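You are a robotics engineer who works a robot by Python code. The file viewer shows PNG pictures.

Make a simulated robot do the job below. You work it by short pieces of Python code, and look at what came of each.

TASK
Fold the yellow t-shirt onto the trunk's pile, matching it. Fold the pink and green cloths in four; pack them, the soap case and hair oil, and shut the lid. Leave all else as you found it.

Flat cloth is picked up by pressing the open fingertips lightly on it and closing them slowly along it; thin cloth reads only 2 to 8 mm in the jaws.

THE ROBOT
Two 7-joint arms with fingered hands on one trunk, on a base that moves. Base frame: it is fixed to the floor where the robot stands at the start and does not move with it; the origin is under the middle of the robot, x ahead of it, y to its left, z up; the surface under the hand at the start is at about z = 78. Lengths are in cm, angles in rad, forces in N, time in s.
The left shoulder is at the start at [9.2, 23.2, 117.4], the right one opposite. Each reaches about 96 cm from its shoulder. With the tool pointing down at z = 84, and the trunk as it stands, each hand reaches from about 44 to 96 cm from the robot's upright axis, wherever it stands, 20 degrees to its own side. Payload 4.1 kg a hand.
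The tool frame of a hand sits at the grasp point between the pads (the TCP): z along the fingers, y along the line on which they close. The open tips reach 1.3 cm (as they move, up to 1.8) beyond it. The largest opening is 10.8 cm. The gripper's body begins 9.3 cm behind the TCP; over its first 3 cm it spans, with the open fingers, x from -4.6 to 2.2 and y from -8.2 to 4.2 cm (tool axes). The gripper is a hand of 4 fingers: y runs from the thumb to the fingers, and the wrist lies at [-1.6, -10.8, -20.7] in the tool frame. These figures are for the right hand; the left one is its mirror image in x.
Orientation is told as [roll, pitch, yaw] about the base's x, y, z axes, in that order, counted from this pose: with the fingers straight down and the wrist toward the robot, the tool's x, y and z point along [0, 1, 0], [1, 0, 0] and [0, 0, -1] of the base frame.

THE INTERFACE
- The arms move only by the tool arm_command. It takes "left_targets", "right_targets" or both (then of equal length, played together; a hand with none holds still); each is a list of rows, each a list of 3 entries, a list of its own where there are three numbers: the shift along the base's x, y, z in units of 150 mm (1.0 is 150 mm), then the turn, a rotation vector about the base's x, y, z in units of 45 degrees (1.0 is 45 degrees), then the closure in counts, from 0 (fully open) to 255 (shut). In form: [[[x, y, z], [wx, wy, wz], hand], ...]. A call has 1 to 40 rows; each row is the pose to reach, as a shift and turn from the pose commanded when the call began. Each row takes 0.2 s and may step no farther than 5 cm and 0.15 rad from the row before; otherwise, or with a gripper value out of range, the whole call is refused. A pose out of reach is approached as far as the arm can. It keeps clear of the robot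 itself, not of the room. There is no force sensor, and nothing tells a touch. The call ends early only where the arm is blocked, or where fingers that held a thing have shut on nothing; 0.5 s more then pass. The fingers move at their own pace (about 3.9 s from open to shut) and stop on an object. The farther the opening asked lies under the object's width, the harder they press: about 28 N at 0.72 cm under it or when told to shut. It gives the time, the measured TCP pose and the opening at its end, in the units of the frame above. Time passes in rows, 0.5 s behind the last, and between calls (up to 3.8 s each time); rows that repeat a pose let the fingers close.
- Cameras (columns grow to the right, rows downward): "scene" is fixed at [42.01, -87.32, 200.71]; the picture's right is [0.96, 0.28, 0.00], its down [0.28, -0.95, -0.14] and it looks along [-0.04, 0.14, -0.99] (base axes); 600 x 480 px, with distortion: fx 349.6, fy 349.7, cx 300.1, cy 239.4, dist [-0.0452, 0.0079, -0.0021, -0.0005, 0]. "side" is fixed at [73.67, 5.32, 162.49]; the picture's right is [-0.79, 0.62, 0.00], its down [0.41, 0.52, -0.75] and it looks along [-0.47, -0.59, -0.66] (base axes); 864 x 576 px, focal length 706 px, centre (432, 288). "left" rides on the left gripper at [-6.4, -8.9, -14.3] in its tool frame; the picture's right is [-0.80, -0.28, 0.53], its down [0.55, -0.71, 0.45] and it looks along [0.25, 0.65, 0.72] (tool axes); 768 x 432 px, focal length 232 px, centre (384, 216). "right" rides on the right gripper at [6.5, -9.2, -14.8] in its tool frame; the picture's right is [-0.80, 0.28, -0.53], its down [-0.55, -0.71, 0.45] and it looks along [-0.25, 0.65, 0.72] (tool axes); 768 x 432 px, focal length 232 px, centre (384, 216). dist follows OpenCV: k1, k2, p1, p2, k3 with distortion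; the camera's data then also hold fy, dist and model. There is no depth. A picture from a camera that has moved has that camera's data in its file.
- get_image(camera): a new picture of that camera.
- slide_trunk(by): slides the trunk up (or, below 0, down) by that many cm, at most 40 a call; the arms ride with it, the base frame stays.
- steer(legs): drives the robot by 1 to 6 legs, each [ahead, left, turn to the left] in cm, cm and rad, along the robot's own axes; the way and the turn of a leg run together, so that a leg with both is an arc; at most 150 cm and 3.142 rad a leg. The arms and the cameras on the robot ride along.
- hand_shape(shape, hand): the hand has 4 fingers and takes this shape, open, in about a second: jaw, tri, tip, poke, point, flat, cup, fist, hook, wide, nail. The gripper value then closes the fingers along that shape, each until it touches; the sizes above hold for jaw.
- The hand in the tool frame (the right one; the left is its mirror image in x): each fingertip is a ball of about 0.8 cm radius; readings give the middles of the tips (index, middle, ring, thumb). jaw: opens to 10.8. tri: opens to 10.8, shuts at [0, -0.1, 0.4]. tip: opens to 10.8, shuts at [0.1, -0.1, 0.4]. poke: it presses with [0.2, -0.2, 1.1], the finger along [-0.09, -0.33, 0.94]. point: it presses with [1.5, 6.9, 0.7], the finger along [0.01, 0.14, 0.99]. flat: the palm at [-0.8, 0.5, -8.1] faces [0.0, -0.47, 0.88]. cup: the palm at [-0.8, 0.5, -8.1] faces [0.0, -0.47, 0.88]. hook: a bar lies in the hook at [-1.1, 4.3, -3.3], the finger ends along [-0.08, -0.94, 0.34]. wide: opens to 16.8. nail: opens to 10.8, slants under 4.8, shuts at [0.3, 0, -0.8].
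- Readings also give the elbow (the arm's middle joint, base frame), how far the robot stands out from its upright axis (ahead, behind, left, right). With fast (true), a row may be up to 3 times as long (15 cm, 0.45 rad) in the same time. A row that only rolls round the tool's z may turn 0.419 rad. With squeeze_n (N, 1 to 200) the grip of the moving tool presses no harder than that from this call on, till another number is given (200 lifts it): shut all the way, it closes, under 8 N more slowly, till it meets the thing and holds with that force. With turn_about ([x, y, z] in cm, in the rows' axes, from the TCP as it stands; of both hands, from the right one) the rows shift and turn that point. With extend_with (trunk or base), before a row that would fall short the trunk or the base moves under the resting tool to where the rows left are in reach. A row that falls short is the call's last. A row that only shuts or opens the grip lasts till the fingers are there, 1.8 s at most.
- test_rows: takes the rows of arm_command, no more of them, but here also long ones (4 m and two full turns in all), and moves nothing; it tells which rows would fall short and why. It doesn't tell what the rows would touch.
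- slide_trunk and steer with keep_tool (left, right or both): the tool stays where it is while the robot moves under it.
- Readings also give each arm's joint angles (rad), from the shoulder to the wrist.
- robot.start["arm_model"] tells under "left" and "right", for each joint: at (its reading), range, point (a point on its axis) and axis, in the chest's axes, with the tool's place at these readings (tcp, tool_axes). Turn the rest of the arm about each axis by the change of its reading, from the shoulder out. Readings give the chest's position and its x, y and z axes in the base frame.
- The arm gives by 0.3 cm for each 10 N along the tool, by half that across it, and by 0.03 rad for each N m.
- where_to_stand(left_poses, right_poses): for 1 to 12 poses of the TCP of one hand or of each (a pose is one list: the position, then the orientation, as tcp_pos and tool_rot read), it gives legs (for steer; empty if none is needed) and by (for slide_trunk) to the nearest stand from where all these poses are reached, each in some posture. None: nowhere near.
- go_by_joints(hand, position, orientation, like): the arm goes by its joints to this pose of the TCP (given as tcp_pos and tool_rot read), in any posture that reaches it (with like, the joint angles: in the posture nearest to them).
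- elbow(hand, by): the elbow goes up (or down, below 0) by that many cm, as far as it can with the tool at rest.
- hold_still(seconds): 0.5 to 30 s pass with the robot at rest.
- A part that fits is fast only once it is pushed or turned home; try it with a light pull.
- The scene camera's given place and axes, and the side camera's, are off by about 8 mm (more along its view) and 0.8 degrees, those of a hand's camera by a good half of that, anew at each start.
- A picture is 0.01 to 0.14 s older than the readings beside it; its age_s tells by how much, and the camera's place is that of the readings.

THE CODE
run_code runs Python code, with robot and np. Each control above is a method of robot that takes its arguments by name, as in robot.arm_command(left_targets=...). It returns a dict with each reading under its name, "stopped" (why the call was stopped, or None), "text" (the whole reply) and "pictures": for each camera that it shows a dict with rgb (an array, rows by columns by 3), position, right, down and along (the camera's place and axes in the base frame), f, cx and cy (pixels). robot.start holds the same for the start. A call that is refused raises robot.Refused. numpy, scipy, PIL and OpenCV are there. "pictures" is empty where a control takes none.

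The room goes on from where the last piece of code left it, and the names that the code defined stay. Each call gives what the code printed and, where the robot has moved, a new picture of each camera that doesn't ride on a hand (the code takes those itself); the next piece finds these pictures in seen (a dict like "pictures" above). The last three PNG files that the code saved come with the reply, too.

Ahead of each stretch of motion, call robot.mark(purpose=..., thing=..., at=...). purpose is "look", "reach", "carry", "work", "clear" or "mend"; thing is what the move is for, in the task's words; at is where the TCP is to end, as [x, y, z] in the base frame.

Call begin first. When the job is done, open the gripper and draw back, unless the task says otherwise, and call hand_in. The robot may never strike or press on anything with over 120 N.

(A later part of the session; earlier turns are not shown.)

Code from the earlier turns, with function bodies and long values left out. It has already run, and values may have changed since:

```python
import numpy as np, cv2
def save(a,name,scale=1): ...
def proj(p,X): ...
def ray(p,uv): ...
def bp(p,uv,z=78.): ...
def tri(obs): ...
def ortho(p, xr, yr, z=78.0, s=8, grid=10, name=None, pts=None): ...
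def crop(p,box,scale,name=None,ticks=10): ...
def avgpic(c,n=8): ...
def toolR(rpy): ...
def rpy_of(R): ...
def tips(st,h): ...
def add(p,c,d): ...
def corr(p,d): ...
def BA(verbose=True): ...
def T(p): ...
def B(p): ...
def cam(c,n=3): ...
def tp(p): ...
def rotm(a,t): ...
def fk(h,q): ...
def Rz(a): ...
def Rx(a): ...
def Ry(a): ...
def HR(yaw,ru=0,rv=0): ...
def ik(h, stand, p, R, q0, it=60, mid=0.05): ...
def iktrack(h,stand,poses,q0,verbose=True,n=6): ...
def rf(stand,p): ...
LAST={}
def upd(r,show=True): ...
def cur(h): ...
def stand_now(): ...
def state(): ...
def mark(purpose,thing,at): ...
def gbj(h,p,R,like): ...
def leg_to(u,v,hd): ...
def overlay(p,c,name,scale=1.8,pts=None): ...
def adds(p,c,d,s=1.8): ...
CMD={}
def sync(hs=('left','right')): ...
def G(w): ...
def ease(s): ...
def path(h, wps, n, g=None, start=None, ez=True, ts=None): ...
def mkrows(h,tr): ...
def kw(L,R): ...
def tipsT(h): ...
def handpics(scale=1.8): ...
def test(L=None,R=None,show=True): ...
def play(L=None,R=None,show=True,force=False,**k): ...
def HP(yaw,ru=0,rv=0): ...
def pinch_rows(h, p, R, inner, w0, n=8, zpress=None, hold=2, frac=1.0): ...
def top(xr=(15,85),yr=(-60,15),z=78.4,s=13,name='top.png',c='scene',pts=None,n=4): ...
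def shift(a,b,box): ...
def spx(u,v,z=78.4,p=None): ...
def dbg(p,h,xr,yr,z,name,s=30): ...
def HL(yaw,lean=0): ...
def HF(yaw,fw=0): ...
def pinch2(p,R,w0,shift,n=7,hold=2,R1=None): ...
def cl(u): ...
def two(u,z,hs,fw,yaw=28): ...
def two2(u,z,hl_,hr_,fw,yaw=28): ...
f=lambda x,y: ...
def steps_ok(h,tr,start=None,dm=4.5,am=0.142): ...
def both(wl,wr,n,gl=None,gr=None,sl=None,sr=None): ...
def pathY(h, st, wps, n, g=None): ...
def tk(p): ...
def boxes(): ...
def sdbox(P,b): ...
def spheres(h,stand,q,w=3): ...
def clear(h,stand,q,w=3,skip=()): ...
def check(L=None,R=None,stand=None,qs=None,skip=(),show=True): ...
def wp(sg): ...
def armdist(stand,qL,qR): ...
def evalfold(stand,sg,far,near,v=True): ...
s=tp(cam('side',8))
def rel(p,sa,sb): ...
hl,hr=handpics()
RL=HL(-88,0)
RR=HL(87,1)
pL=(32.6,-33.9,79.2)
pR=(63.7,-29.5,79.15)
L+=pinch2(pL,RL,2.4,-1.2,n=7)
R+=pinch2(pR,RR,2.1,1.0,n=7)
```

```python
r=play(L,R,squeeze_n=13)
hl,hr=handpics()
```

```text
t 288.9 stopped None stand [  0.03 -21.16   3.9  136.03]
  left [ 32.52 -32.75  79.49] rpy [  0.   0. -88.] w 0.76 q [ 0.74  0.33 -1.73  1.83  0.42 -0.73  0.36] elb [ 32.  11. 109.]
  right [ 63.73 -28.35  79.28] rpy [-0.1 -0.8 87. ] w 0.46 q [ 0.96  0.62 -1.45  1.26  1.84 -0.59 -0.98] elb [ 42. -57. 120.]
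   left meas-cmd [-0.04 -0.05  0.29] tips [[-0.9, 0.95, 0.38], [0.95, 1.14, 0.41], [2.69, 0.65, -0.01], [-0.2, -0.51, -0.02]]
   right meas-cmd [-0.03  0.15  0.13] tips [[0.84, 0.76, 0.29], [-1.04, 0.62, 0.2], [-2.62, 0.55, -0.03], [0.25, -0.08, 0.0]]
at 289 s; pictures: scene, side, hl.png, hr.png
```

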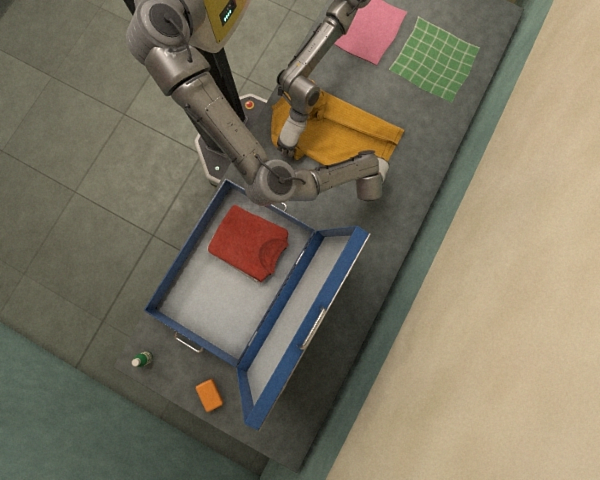

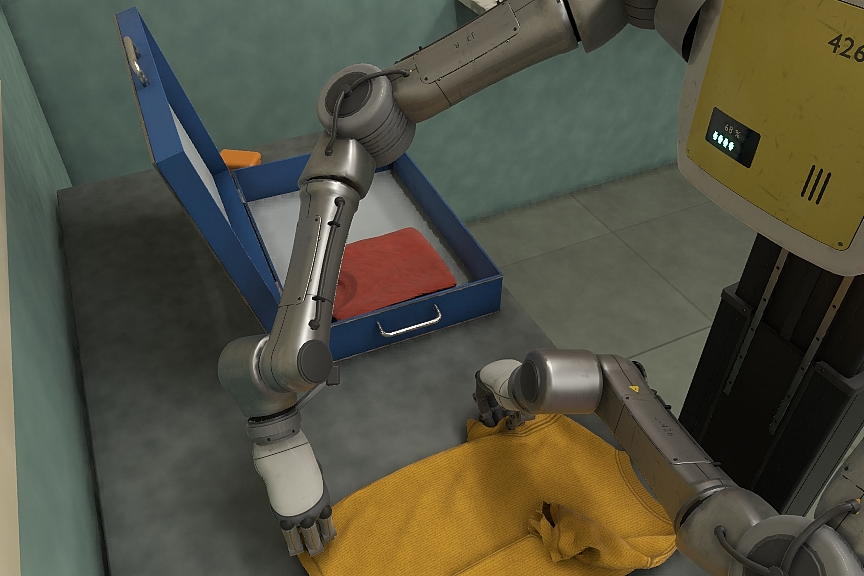

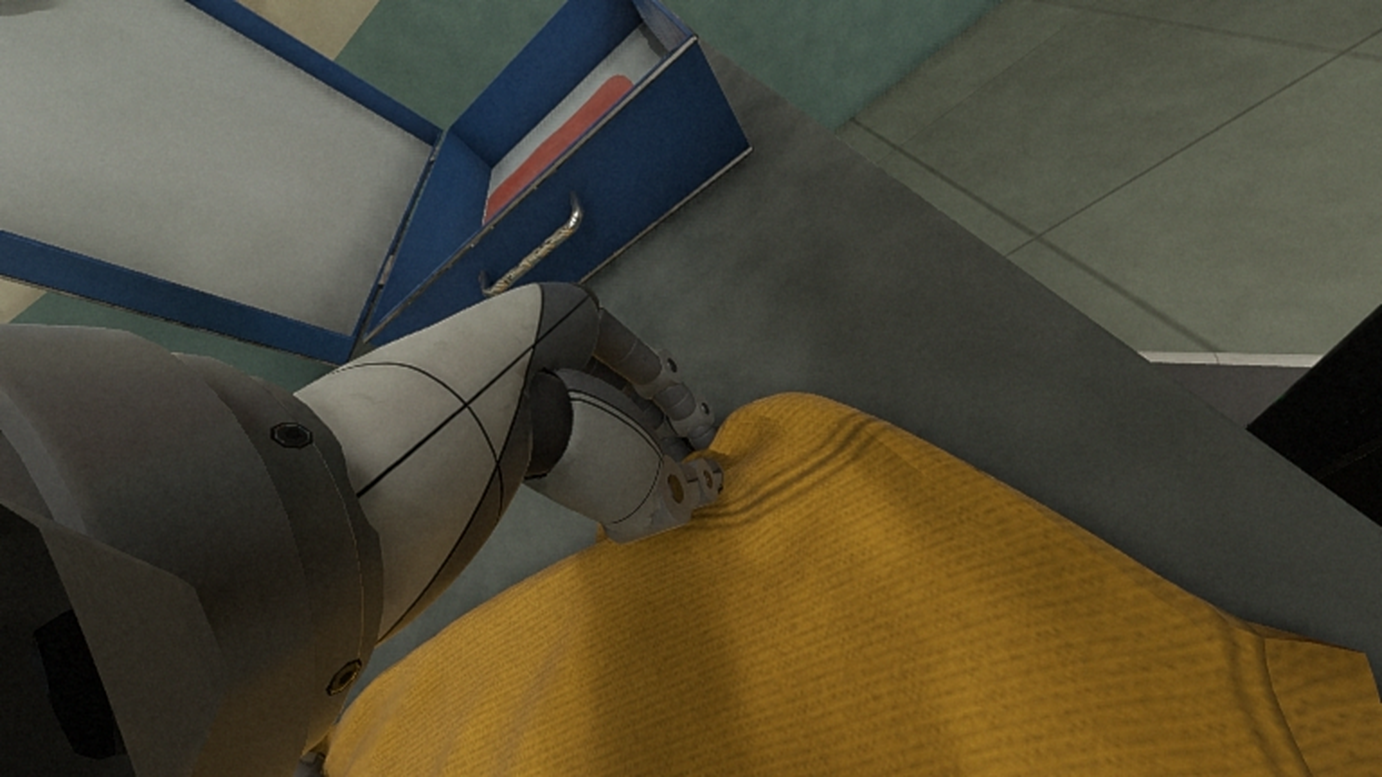

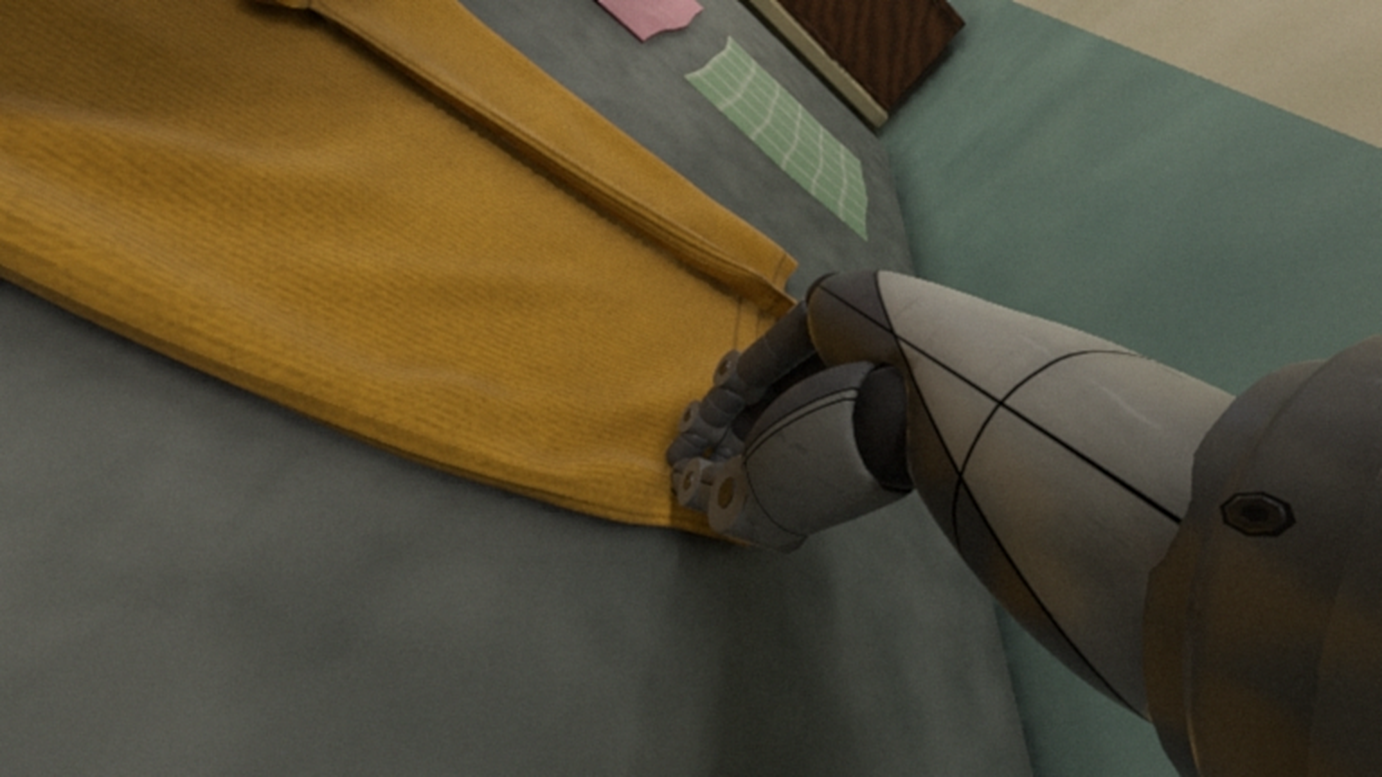

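```python
mark('work','yellow t-shirt: fold the right side in',(32.5,-18,82))
L,R=both([((32.5,-31.8,82),HL(-88,5)),((32.5,-30.2,84.2),HL(-88,9))],[((63.8,-28.0,80.8),HL(86,-4)),((63.9,-27.2,82.2),HL(85,-10))],5)
r=play(L,R)
hl,hr=handpics()
```

```text
t 290.4 stopped stopped in row 5 (right hand): the held thing left the tool; the commanded pose is now the measured one stand [  0.02 -21.16   3.9  136.14]
  left [ 32.51 -30.05  84.28] rpy [  0.2  -8.9 -88.1] w 0.61 q [ 0.7   0.49 -1.68  2.    0.36 -0.62  0.35] elb [ 31.  17. 110.]
  right [ 63.86 -27.01  82.21] rpy [-0.1 10.2 85. ] w 0.0 q [ 1.14  0.6  -1.68  1.38  1.6  -0.57 -0.52] elb [ 45. -55. 125.]
   left meas-cmd [0.01 0.15 0.08] tips [[-0.9, 0.95, 0.38], [0.86, 0.92, 0.42], [2.69, 0.51, -0.01], [-0.18, -0.52, 0.11]]
   right meas-cmd [-0.04  0.19  0.01] tips [[0.91, 0.63, 0.55], [-0.91, 0.47, 0.4], [-2.64, 0.41, -0.04], [0.21, -0.35, 0.37]]
time: 290.4
left_tcp_pos: [24.98, -36.55, 84.28]
left_tool_rot: [0.003, -0.155, -1.763]
left_width: 0.61
left_shape: jaw
left_fingertips: [[-0.9, 0.95, 0.38], [0.86, 0.92, 0.42], [2.69, 0.51, -0.01], [-0.18, -0.52, 0.11]]
left_joint angles: [0.703, 0.487, -1.677, 1.995, 0.358, -0.623, 0.347]
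left_elbow: [33.6, 9.9, 109.8]
right_tcp_pos: [56.22, -40.59, 82.21]
right_tool_rot: [-0.002, 0.178, 1.258]
right_width: 0.0
right_shape: jaw
right_fingertips: [[0.91, 0.63, 0.55], [-0.91, 0.47, 0.4], [-2.64
at 292 s; pictures: scene, side, hl.png, hr.png
```

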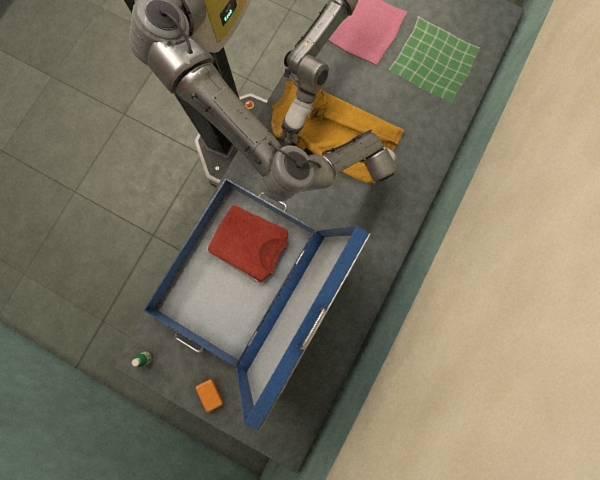

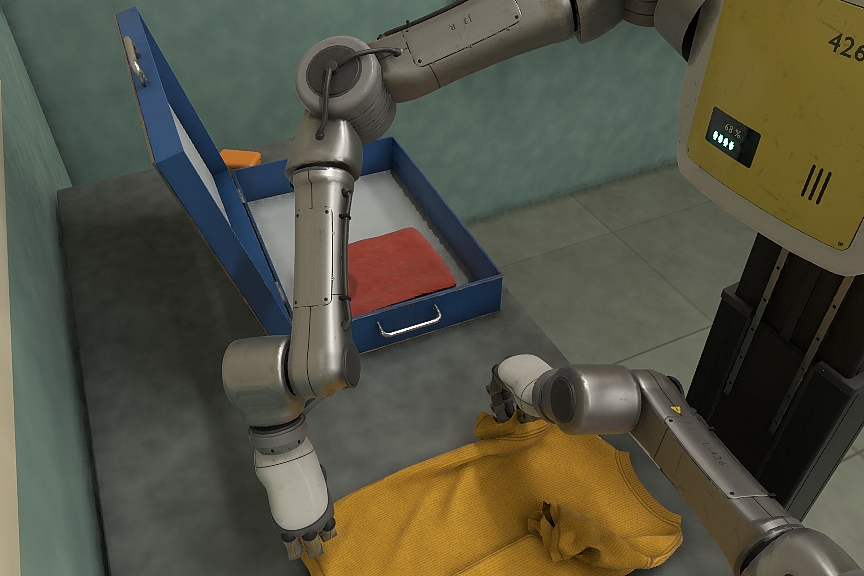

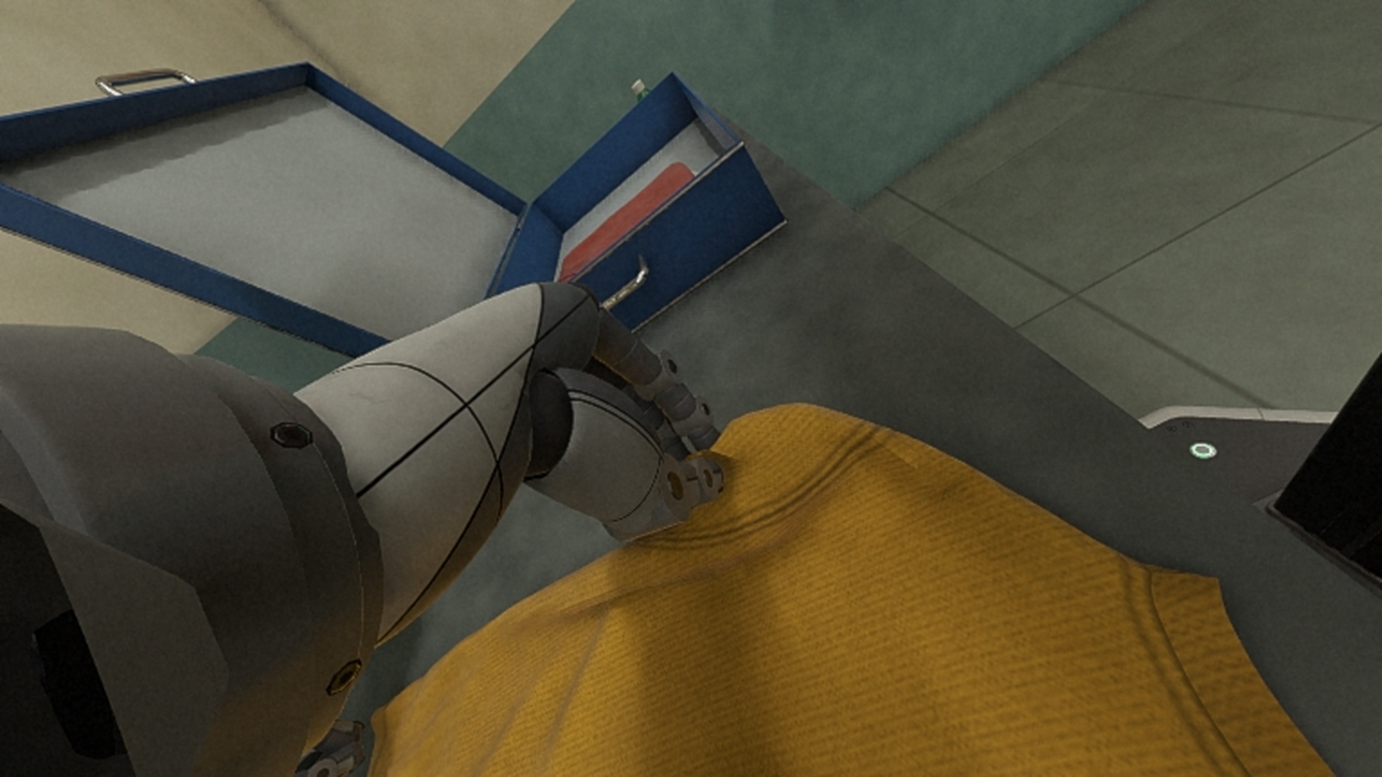

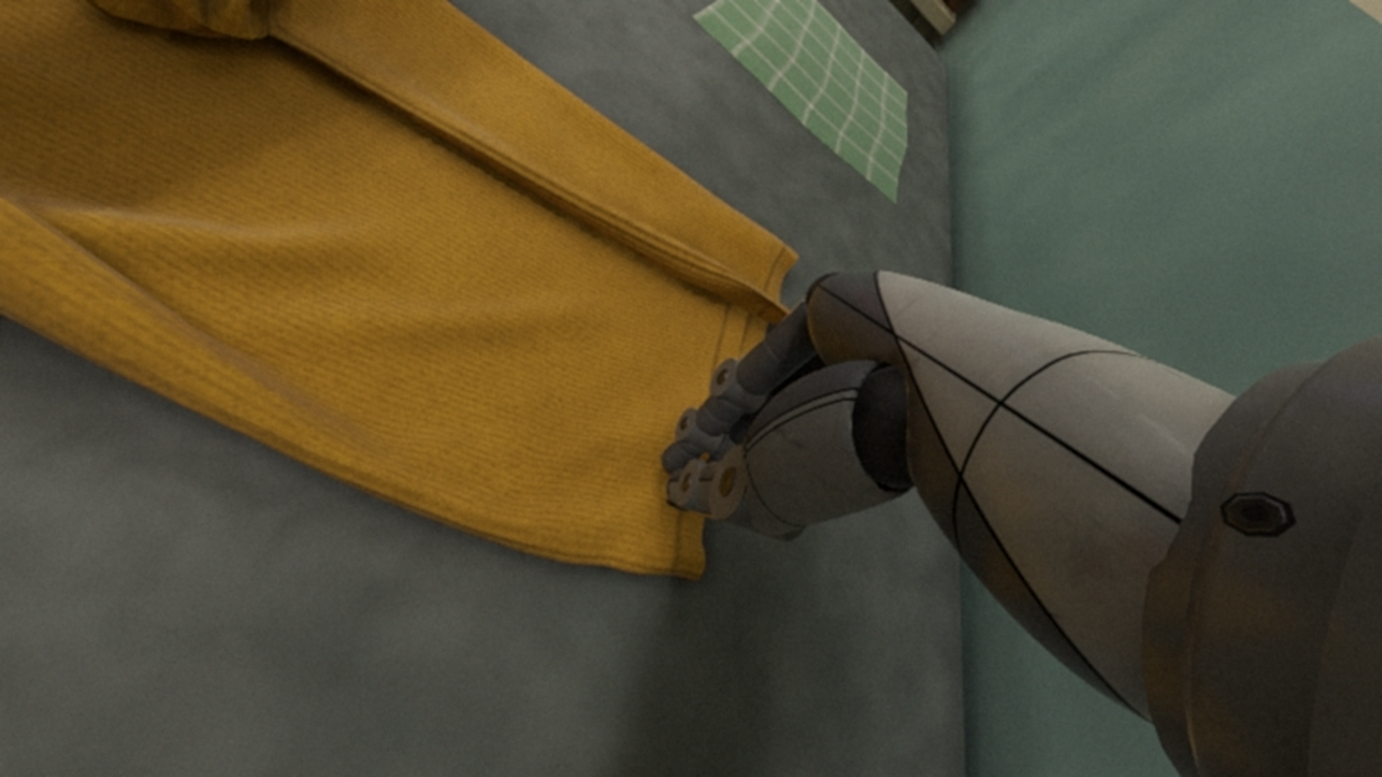

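```python
sync()
dbg(hr,'right',(54,72),(-38,-20),78.35,'c1.png',44)
for uv in [(702,578),(600,566),(500,545)]: print(bp(hr,f(*uv),78.3).round(2))
```

```text
[ 67.82 -30.01  78.3 ]
[ 62.63 -31.2   78.3 ]
[ 58.31 -31.85  78.3 ]
at 292 s; pictures: c1.png
```

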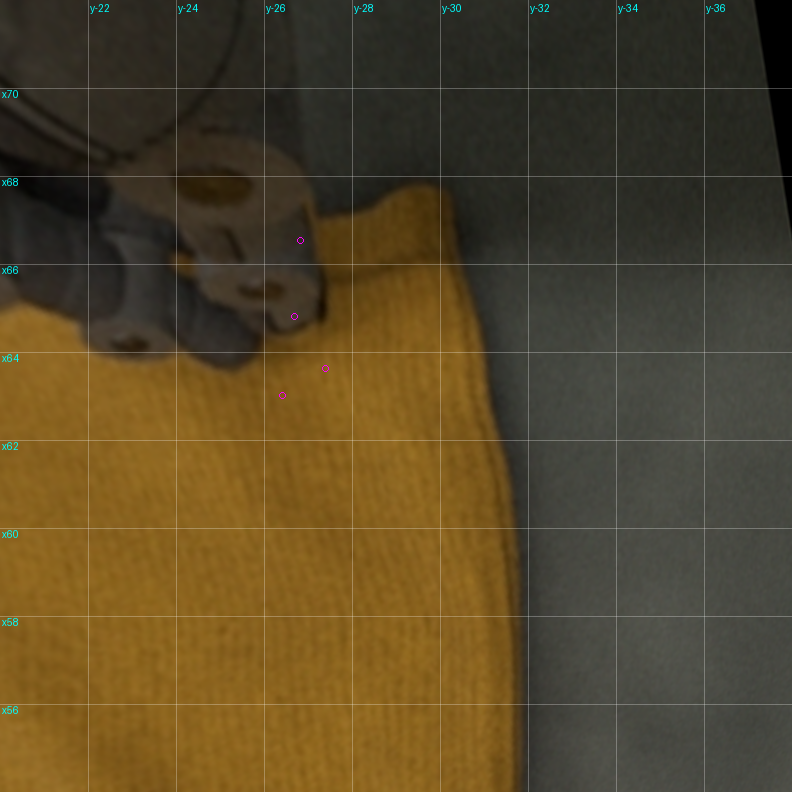

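```python
mark('mend','yellow t-shirt: pinch the right hem corner again',(64.3,-28.4,79.1))
RR=HL(88,3.5); pR=(64.3,-28.45,79.05)
_,R=both(None,[((64.2,-28.3,81.6),HL(87,0)),((64.3,-28.45,80.4),RR),(pR,RR)],7,gr=G(2.6))
R+=pinch2(pR,RR,2.6,1.2,n=8)
r=play(None,R,squeeze_n=13)
hl,hr=handpics()
```

```text
t 295.7 stopped None stand [  0.03 -21.16   3.9  136.1 ]
  left [ 32.49 -30.06  84.28] rpy [  0.2  -8.8 -88.1] w 0.32 q [ 0.7   0.49 -1.68  2.    0.36 -0.62  0.35] elb [ 31.  17. 110.]
  right [ 64.38 -27.2   79.25] rpy [ 0.1 -3.7 87.8] w 0.67 q [ 0.95  0.58 -1.39  1.18  1.93 -0.63 -1.11] elb [ 42. -56. 119.]
   right meas-cmd [0.04 0.05 0.2 ] tips [[0.89, 0.96, 0.41], [-1.03, 0.99, 0.31], [-2.73, 0.67, 0.1], [0.18, -0.48, 0.06]]
at 296 s; pictures: scene, side, hl.png, hr.png
```

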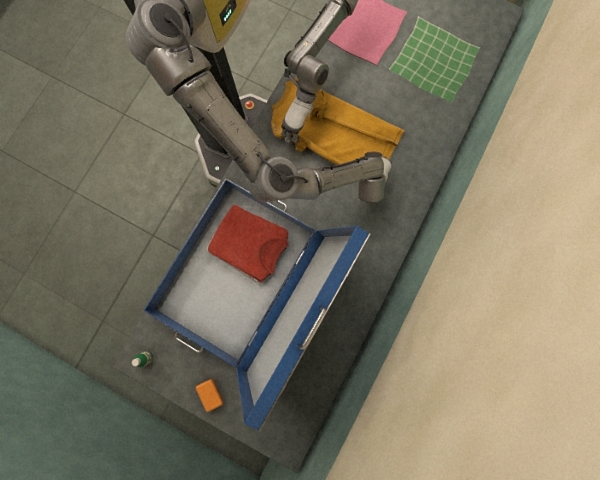

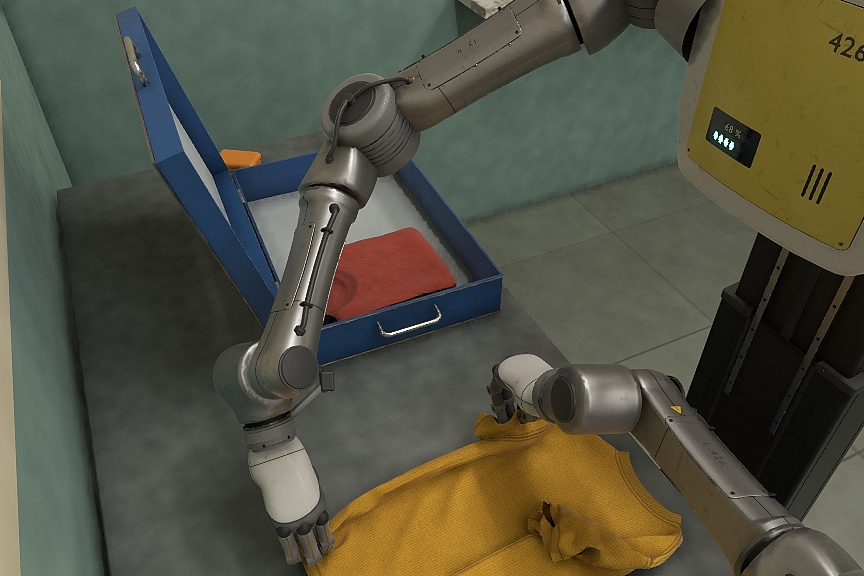

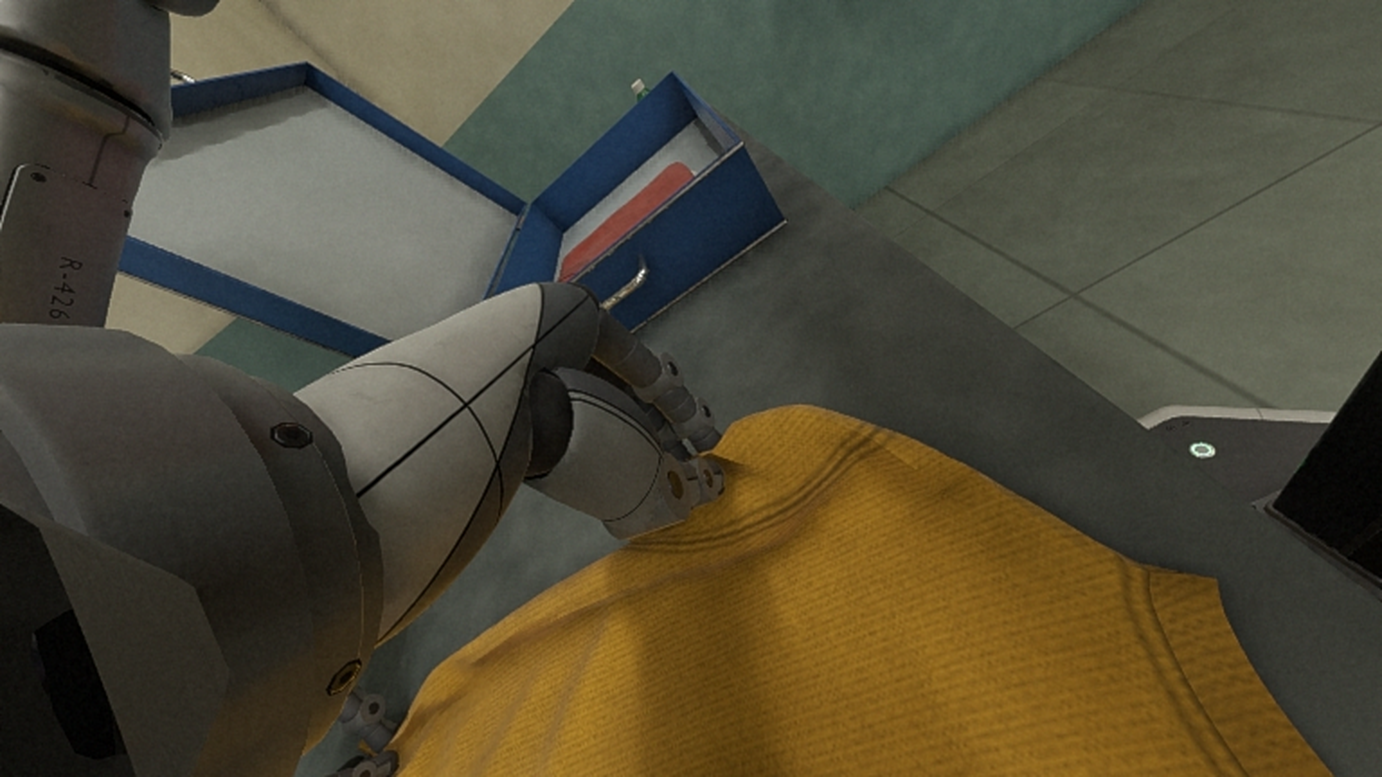

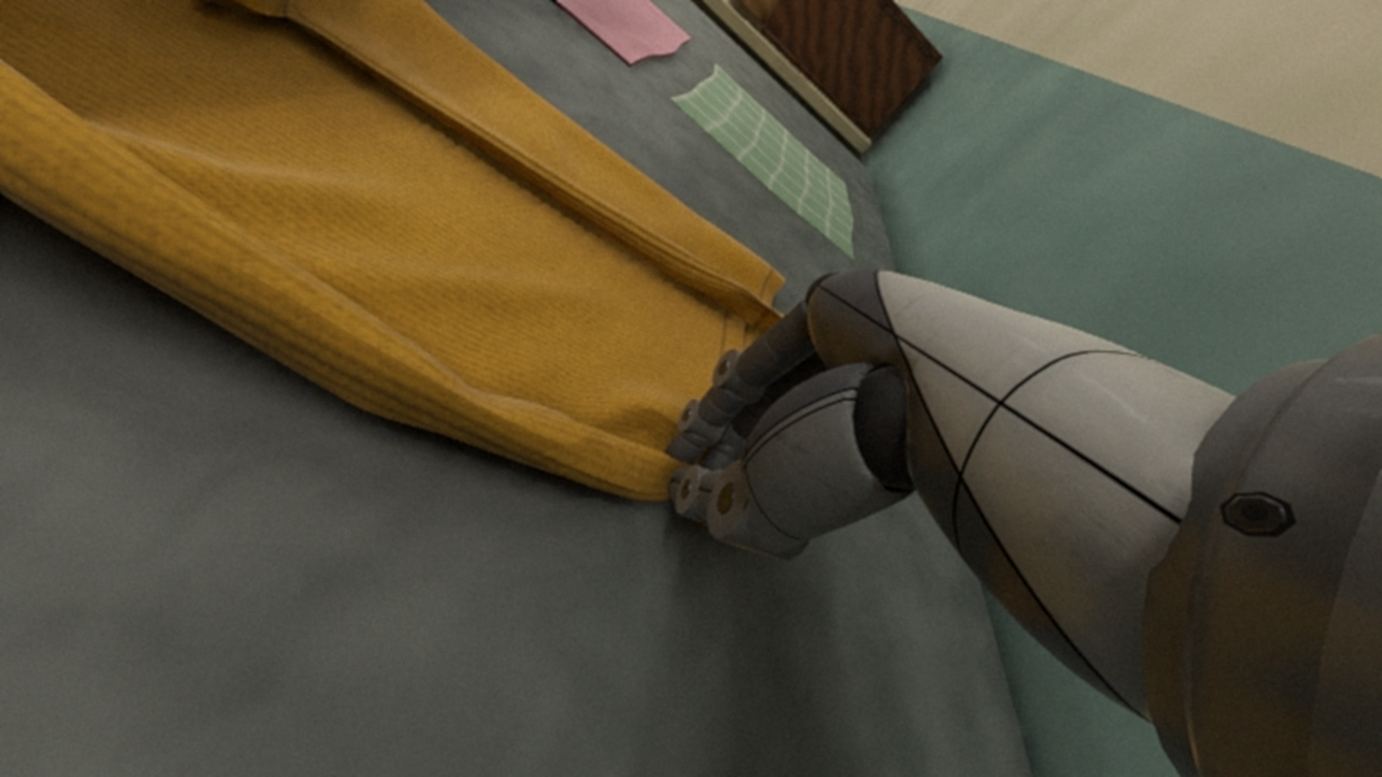

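```python
mark('work','yellow t-shirt: fold the right side in',(32.5,-18.2,82.4))
L,R=both([((32.5,-26,85.8),HL(-88,17)),((32.5,-21,84.8),HL(-88,27)),((32.5,-18.4,82.6),HL(-88,34))],[((64.4,-26.9,80.8),HL(87,-4)),((64.5,-25.5,82.5),HL(85,-16)),((64.5,-23.3,82.6),HL(84,-30)),((64.5,-21.6,81.5),HL(83,-42))],11)
test(L,R); c=check(L,R); r=play(L,R)
hl,hr=handpics()
top((15,78),(-45,12),79,15)
```

```text
TEST: every row is in reach
 check left (8.1, 'palm', 'table', 10) min|q6| 0.02 end q [ 0.57  0.82 -1.72  1.85  0.37  0.24  0.13] elb [ 24.  28. 113.] err 0.0
 check right (7.3, 'palm', 'table', 0) min|q6| 0.58 end q [ 1.26  0.09 -1.85  0.8   1.63 -1.03 -0.37] elb [ 45. -35. 123.] err 0.0
t 299.7 stopped None stand [  0.03 -21.16   3.9  136.13]
  left [ 32.52 -18.44  82.65] rpy [ -0.1 -33.9 -88. ] w 0.32 q [ 0.56  0.82 -1.71  1.87  0.36  0.22  0.13] elb [ 23.  29. 113.]
  right [ 64.52 -21.66  81.5 ] rpy [ 0.1 42.1 83.3] w 0.59 q [ 1.27  0.11 -1.86  0.86  1.61 -1.02 -0.34] elb [ 45. -36. 123.]
   left meas-cmd [ 0.02 -0.04  0.05] tips [[-0.86, 0.88, 0.41], [0.97, 0.77, 0.43], [2.77, 0.42, 0.06], [-0.18, -0.52, 0.11]]
   right meas-cmd [ 0.02 -0.06 -0.  ] tips [[0.89, 0.96, 0.41], [-1.02, 0.82, 0.26], [-2.72, 0.54, 0.07], [0.18, -0.48, 0.06]]
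at 300 s; pictures: scene, side, hl.png, hr.png, top.png
```

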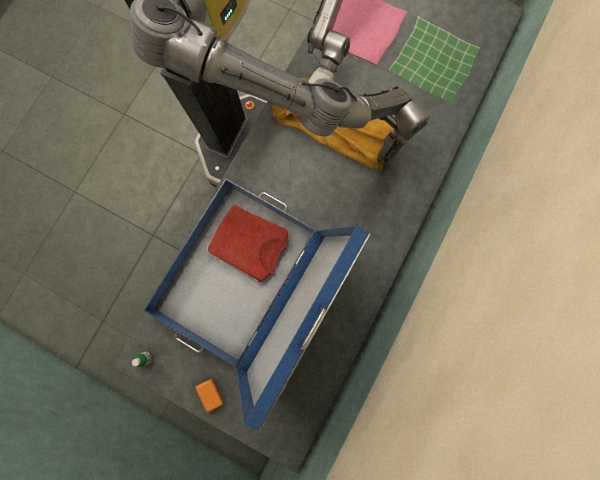

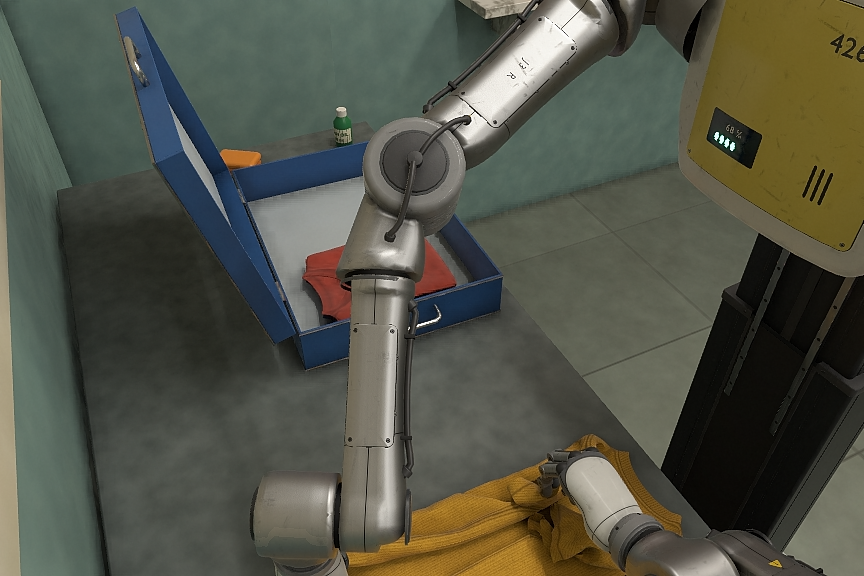

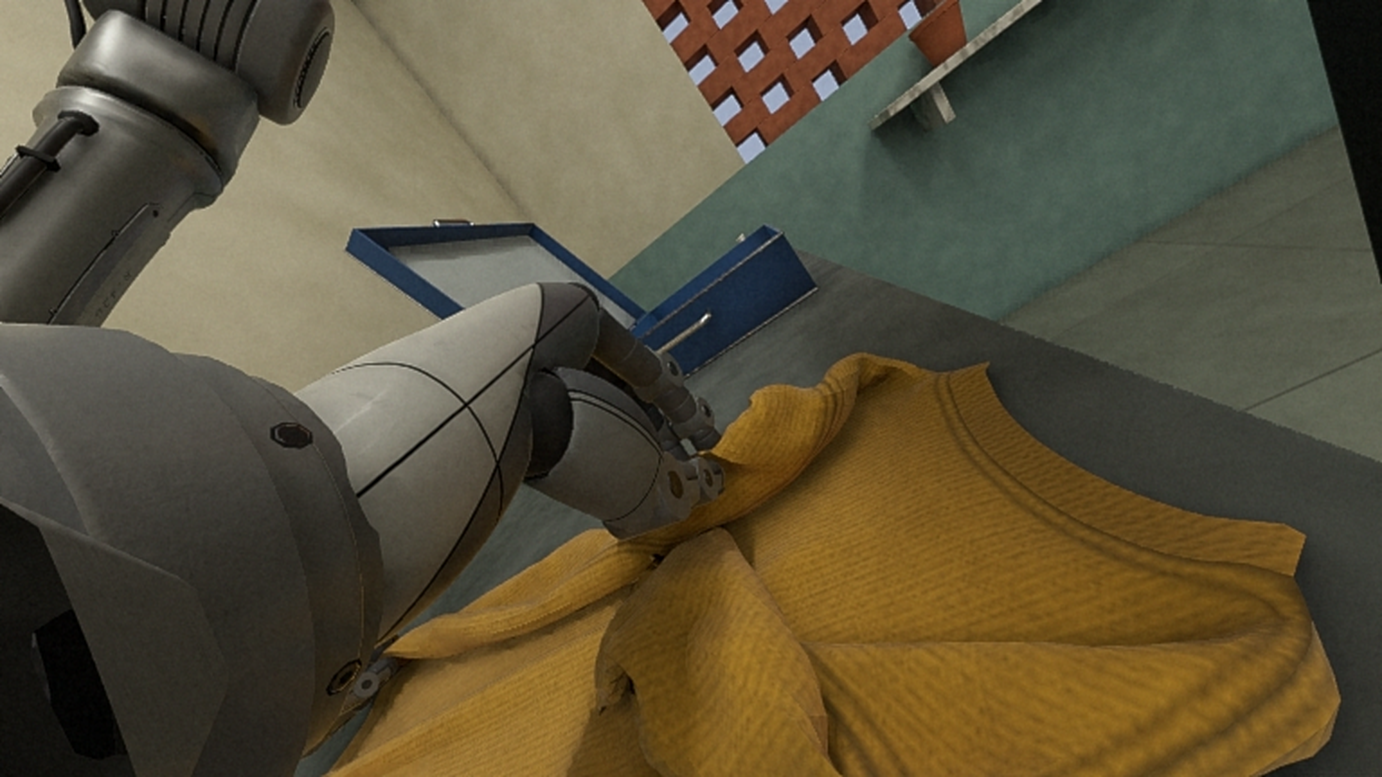

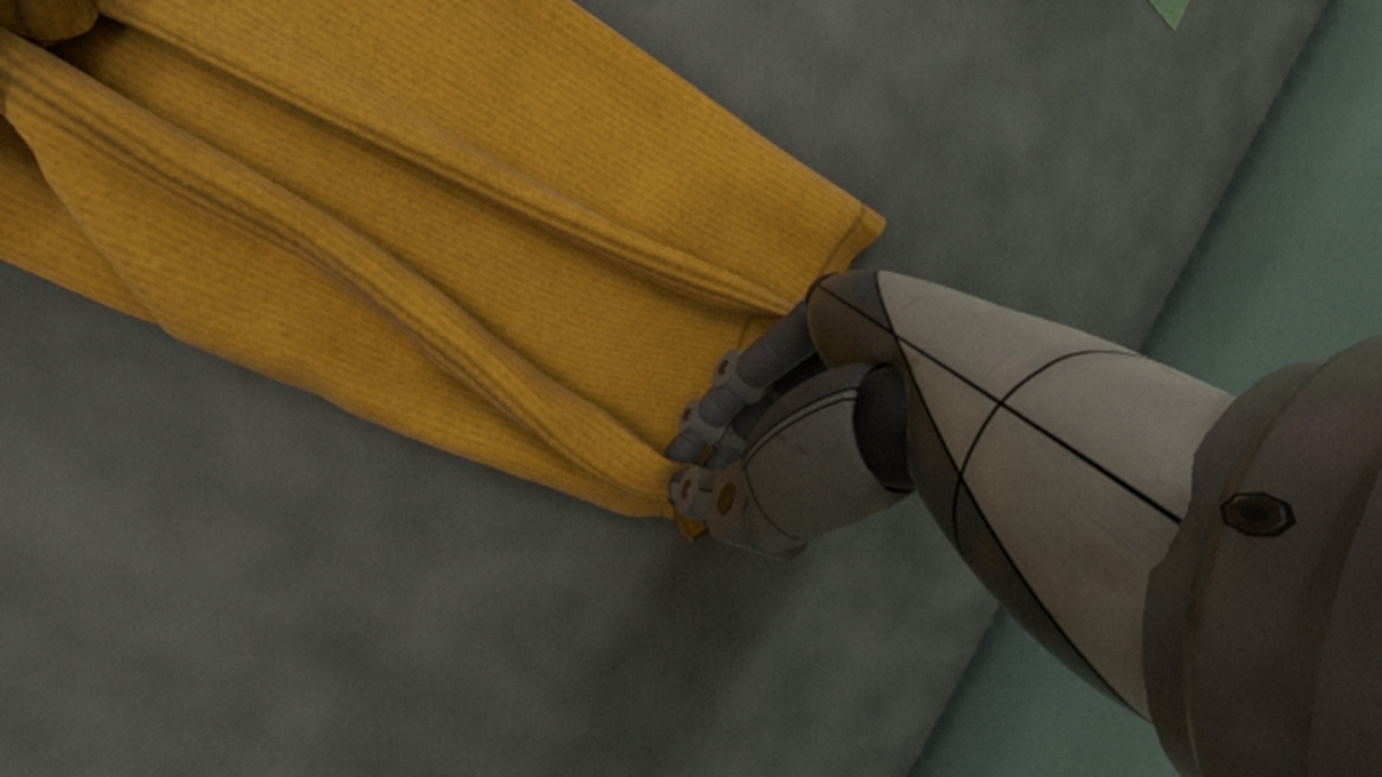

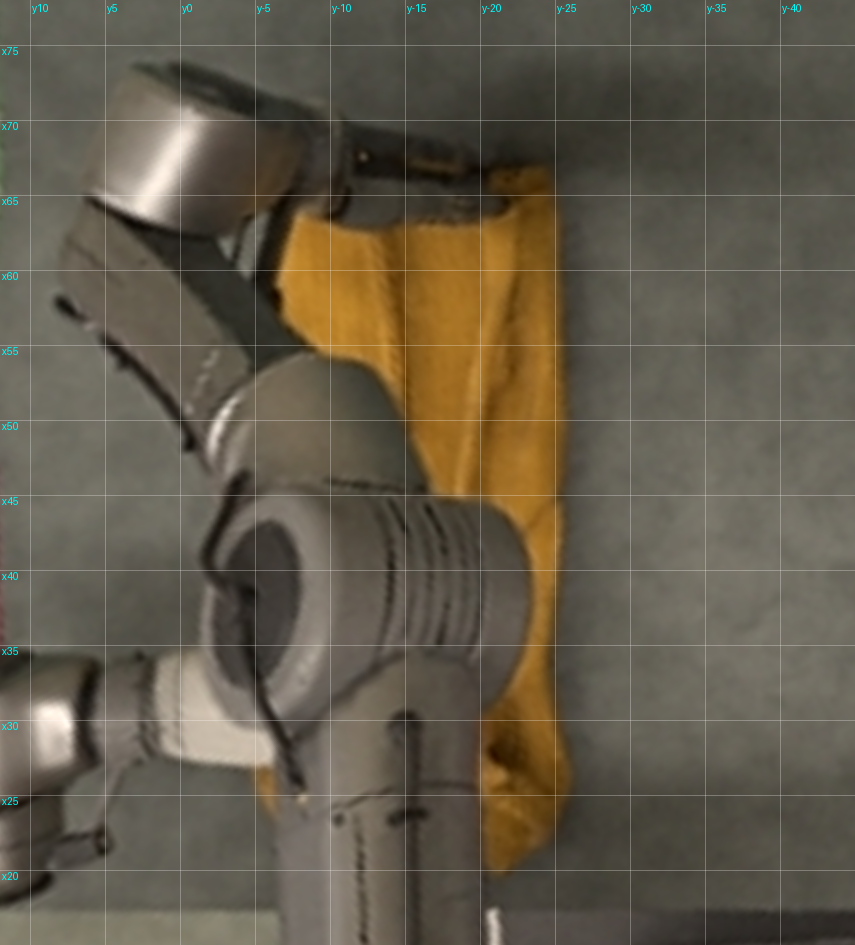

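```python
(pl,Rl),(pr,Rr)=CMD['left'],CMD['right']
pl2=np.array((32.5,-18.0,82.3)); pr2=np.array((64.5,-21.0,80.8))
mark('clear','yellow t-shirt',(64,-22.5,86))
L,R=both([(pl2,Rl)],[(pr2,Rr)],2)
L+=[(pl2-Rl[:,1]*.2,Rl,G(1.3)),(pl2-Rl[:,1]*.4,Rl,G(2.5))]; R+=[(pr2+Rr[:,1]*.4,Rr,G(1.3)),(pr2+Rr[:,1]*.7,Rr,G(2.5))]
RLh=Rx(-6)@HR(-15); RRh=Rx(6)@HR(15)
L2,R2=both([(L[-1][0]-Rl[:,2]*3,HL(-86,28)),((38,-11,89),HL(-68,10)),((52,-6,88),HL(-36,2)),((63.5,-7.6,85),RLh)],[(R[-1][0]-Rr[:,2]*2.5,HL(83,-38)),((64,-20,86),HL(70,-18)),((64,-23.5,86.5),HL(42,-2)),((63.8,-23.2,85),RRh)],14,gl=G(2.8),gr=G(2.8),sl=L[-1][:2],sr=R[-1][:2])
L+=L2;R+=R2
print(len(L)); test(L,R); c=check(L,R)
def armcheck(L,R,stand=None):
    stand=stand or stand_now(); q={h:np.array(LAST[h+'_joint angles']) for h in('left','right')}; w=(99,)
    for i in range(len(L or R)):
        for h,tr in(('left',L),('right',R)):
            if tr: q[h],_,_=ik(h,stand,tr[i][0],tr[i][1],q[h],it=25,mid=.005)
        d=armdist(stand,q['left'],q['right'])+(i,)
        if d[0]<w[0]: w=d
    print(' arms',w); return w
armcheck(L,R)
```

```text
21
TEST: every row is in reach
 check left (7.6, 'palm', 'table', 3) min|q6| 0.01 end q [ 0.6   0.58 -1.08  1.6   0.35 -0.86  0.94] elb [ 28.  21. 110.] err 0.0
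 check right (6.2, 'palm', 'table', 3) min|q6| 0.55 end q [ 0.74  0.58 -1.34  1.6   0.23 -0.91  1.37] elb [ 37. -58. 113.] err 0.0
 arms (6.1, 'cam', 'cam', 20)
at 300 s; pictures: scene, side
```

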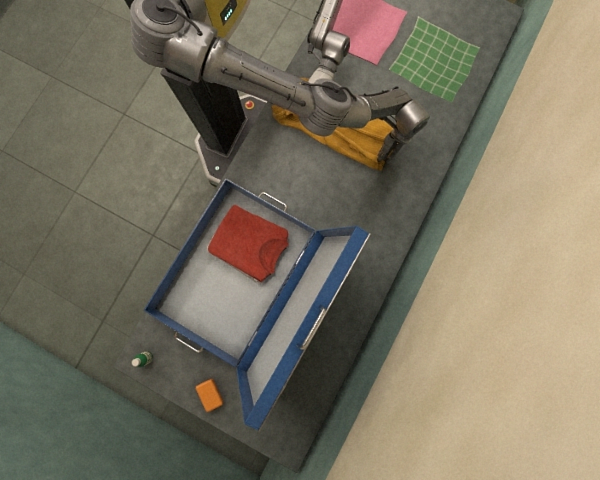

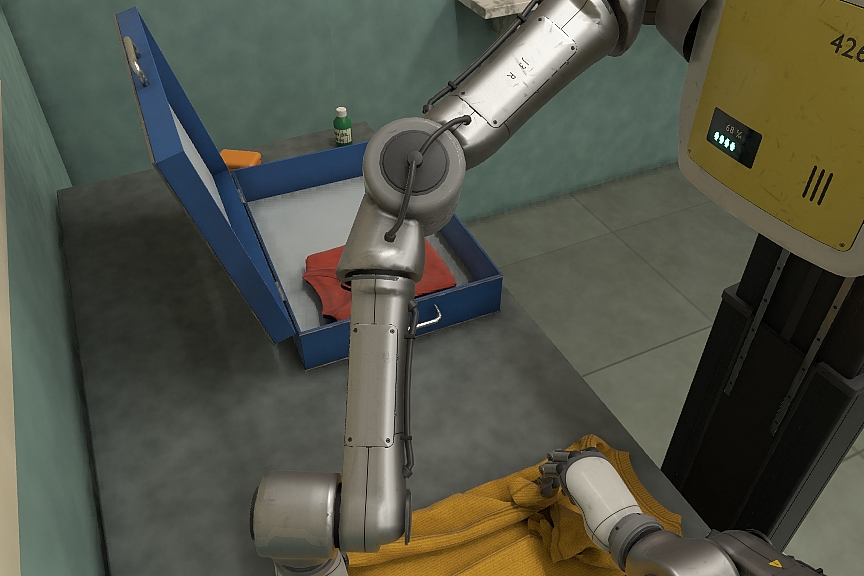

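```python
r=play(L[:7],R[:7],show=False)
mark('reach','yellow t-shirt: hem',(65.4,-22.8,79.3))
r=play(L[7:],R[7:])
hl,hr=handpics()
top((15,78),(-45,12),79,15)
```

```text
t 305.6 stopped None stand [  0.03 -21.16   3.9  136.04]
  left [63.51 -7.74 84.94] rpy [ -5.5  -1.5 -14.9] w 2.81 q [ 0.59  0.58 -1.07  1.62  0.33 -0.88  0.94] elb [ 28.  21. 110.]
  right [ 63.78 -23.27  84.99] rpy [ 5.6 -1.3 15.1] w 2.71 q [ 0.77  0.6  -1.37  1.62  0.23 -0.91  1.4 ] elb [ 38. -59. 114.]
   left meas-cmd [ 0.01 -0.14 -0.06] tips [[-0.83, 2.21, 0.4], [0.98, 2.23, 0.43], [2.84, 2.19, 0.02], [0.1, -2.23, 0.31]]
   right meas-cmd [-0.02 -0.07 -0.01] tips [[0.99, 2.02, 0.48], [-0.99, 2.19, 0.43], [-2.7, 2.19, 0.08], [-0.16, -2.2, 0.25]]
at 306 s; pictures: scene, side, hl.png, hr.png, top.png
```

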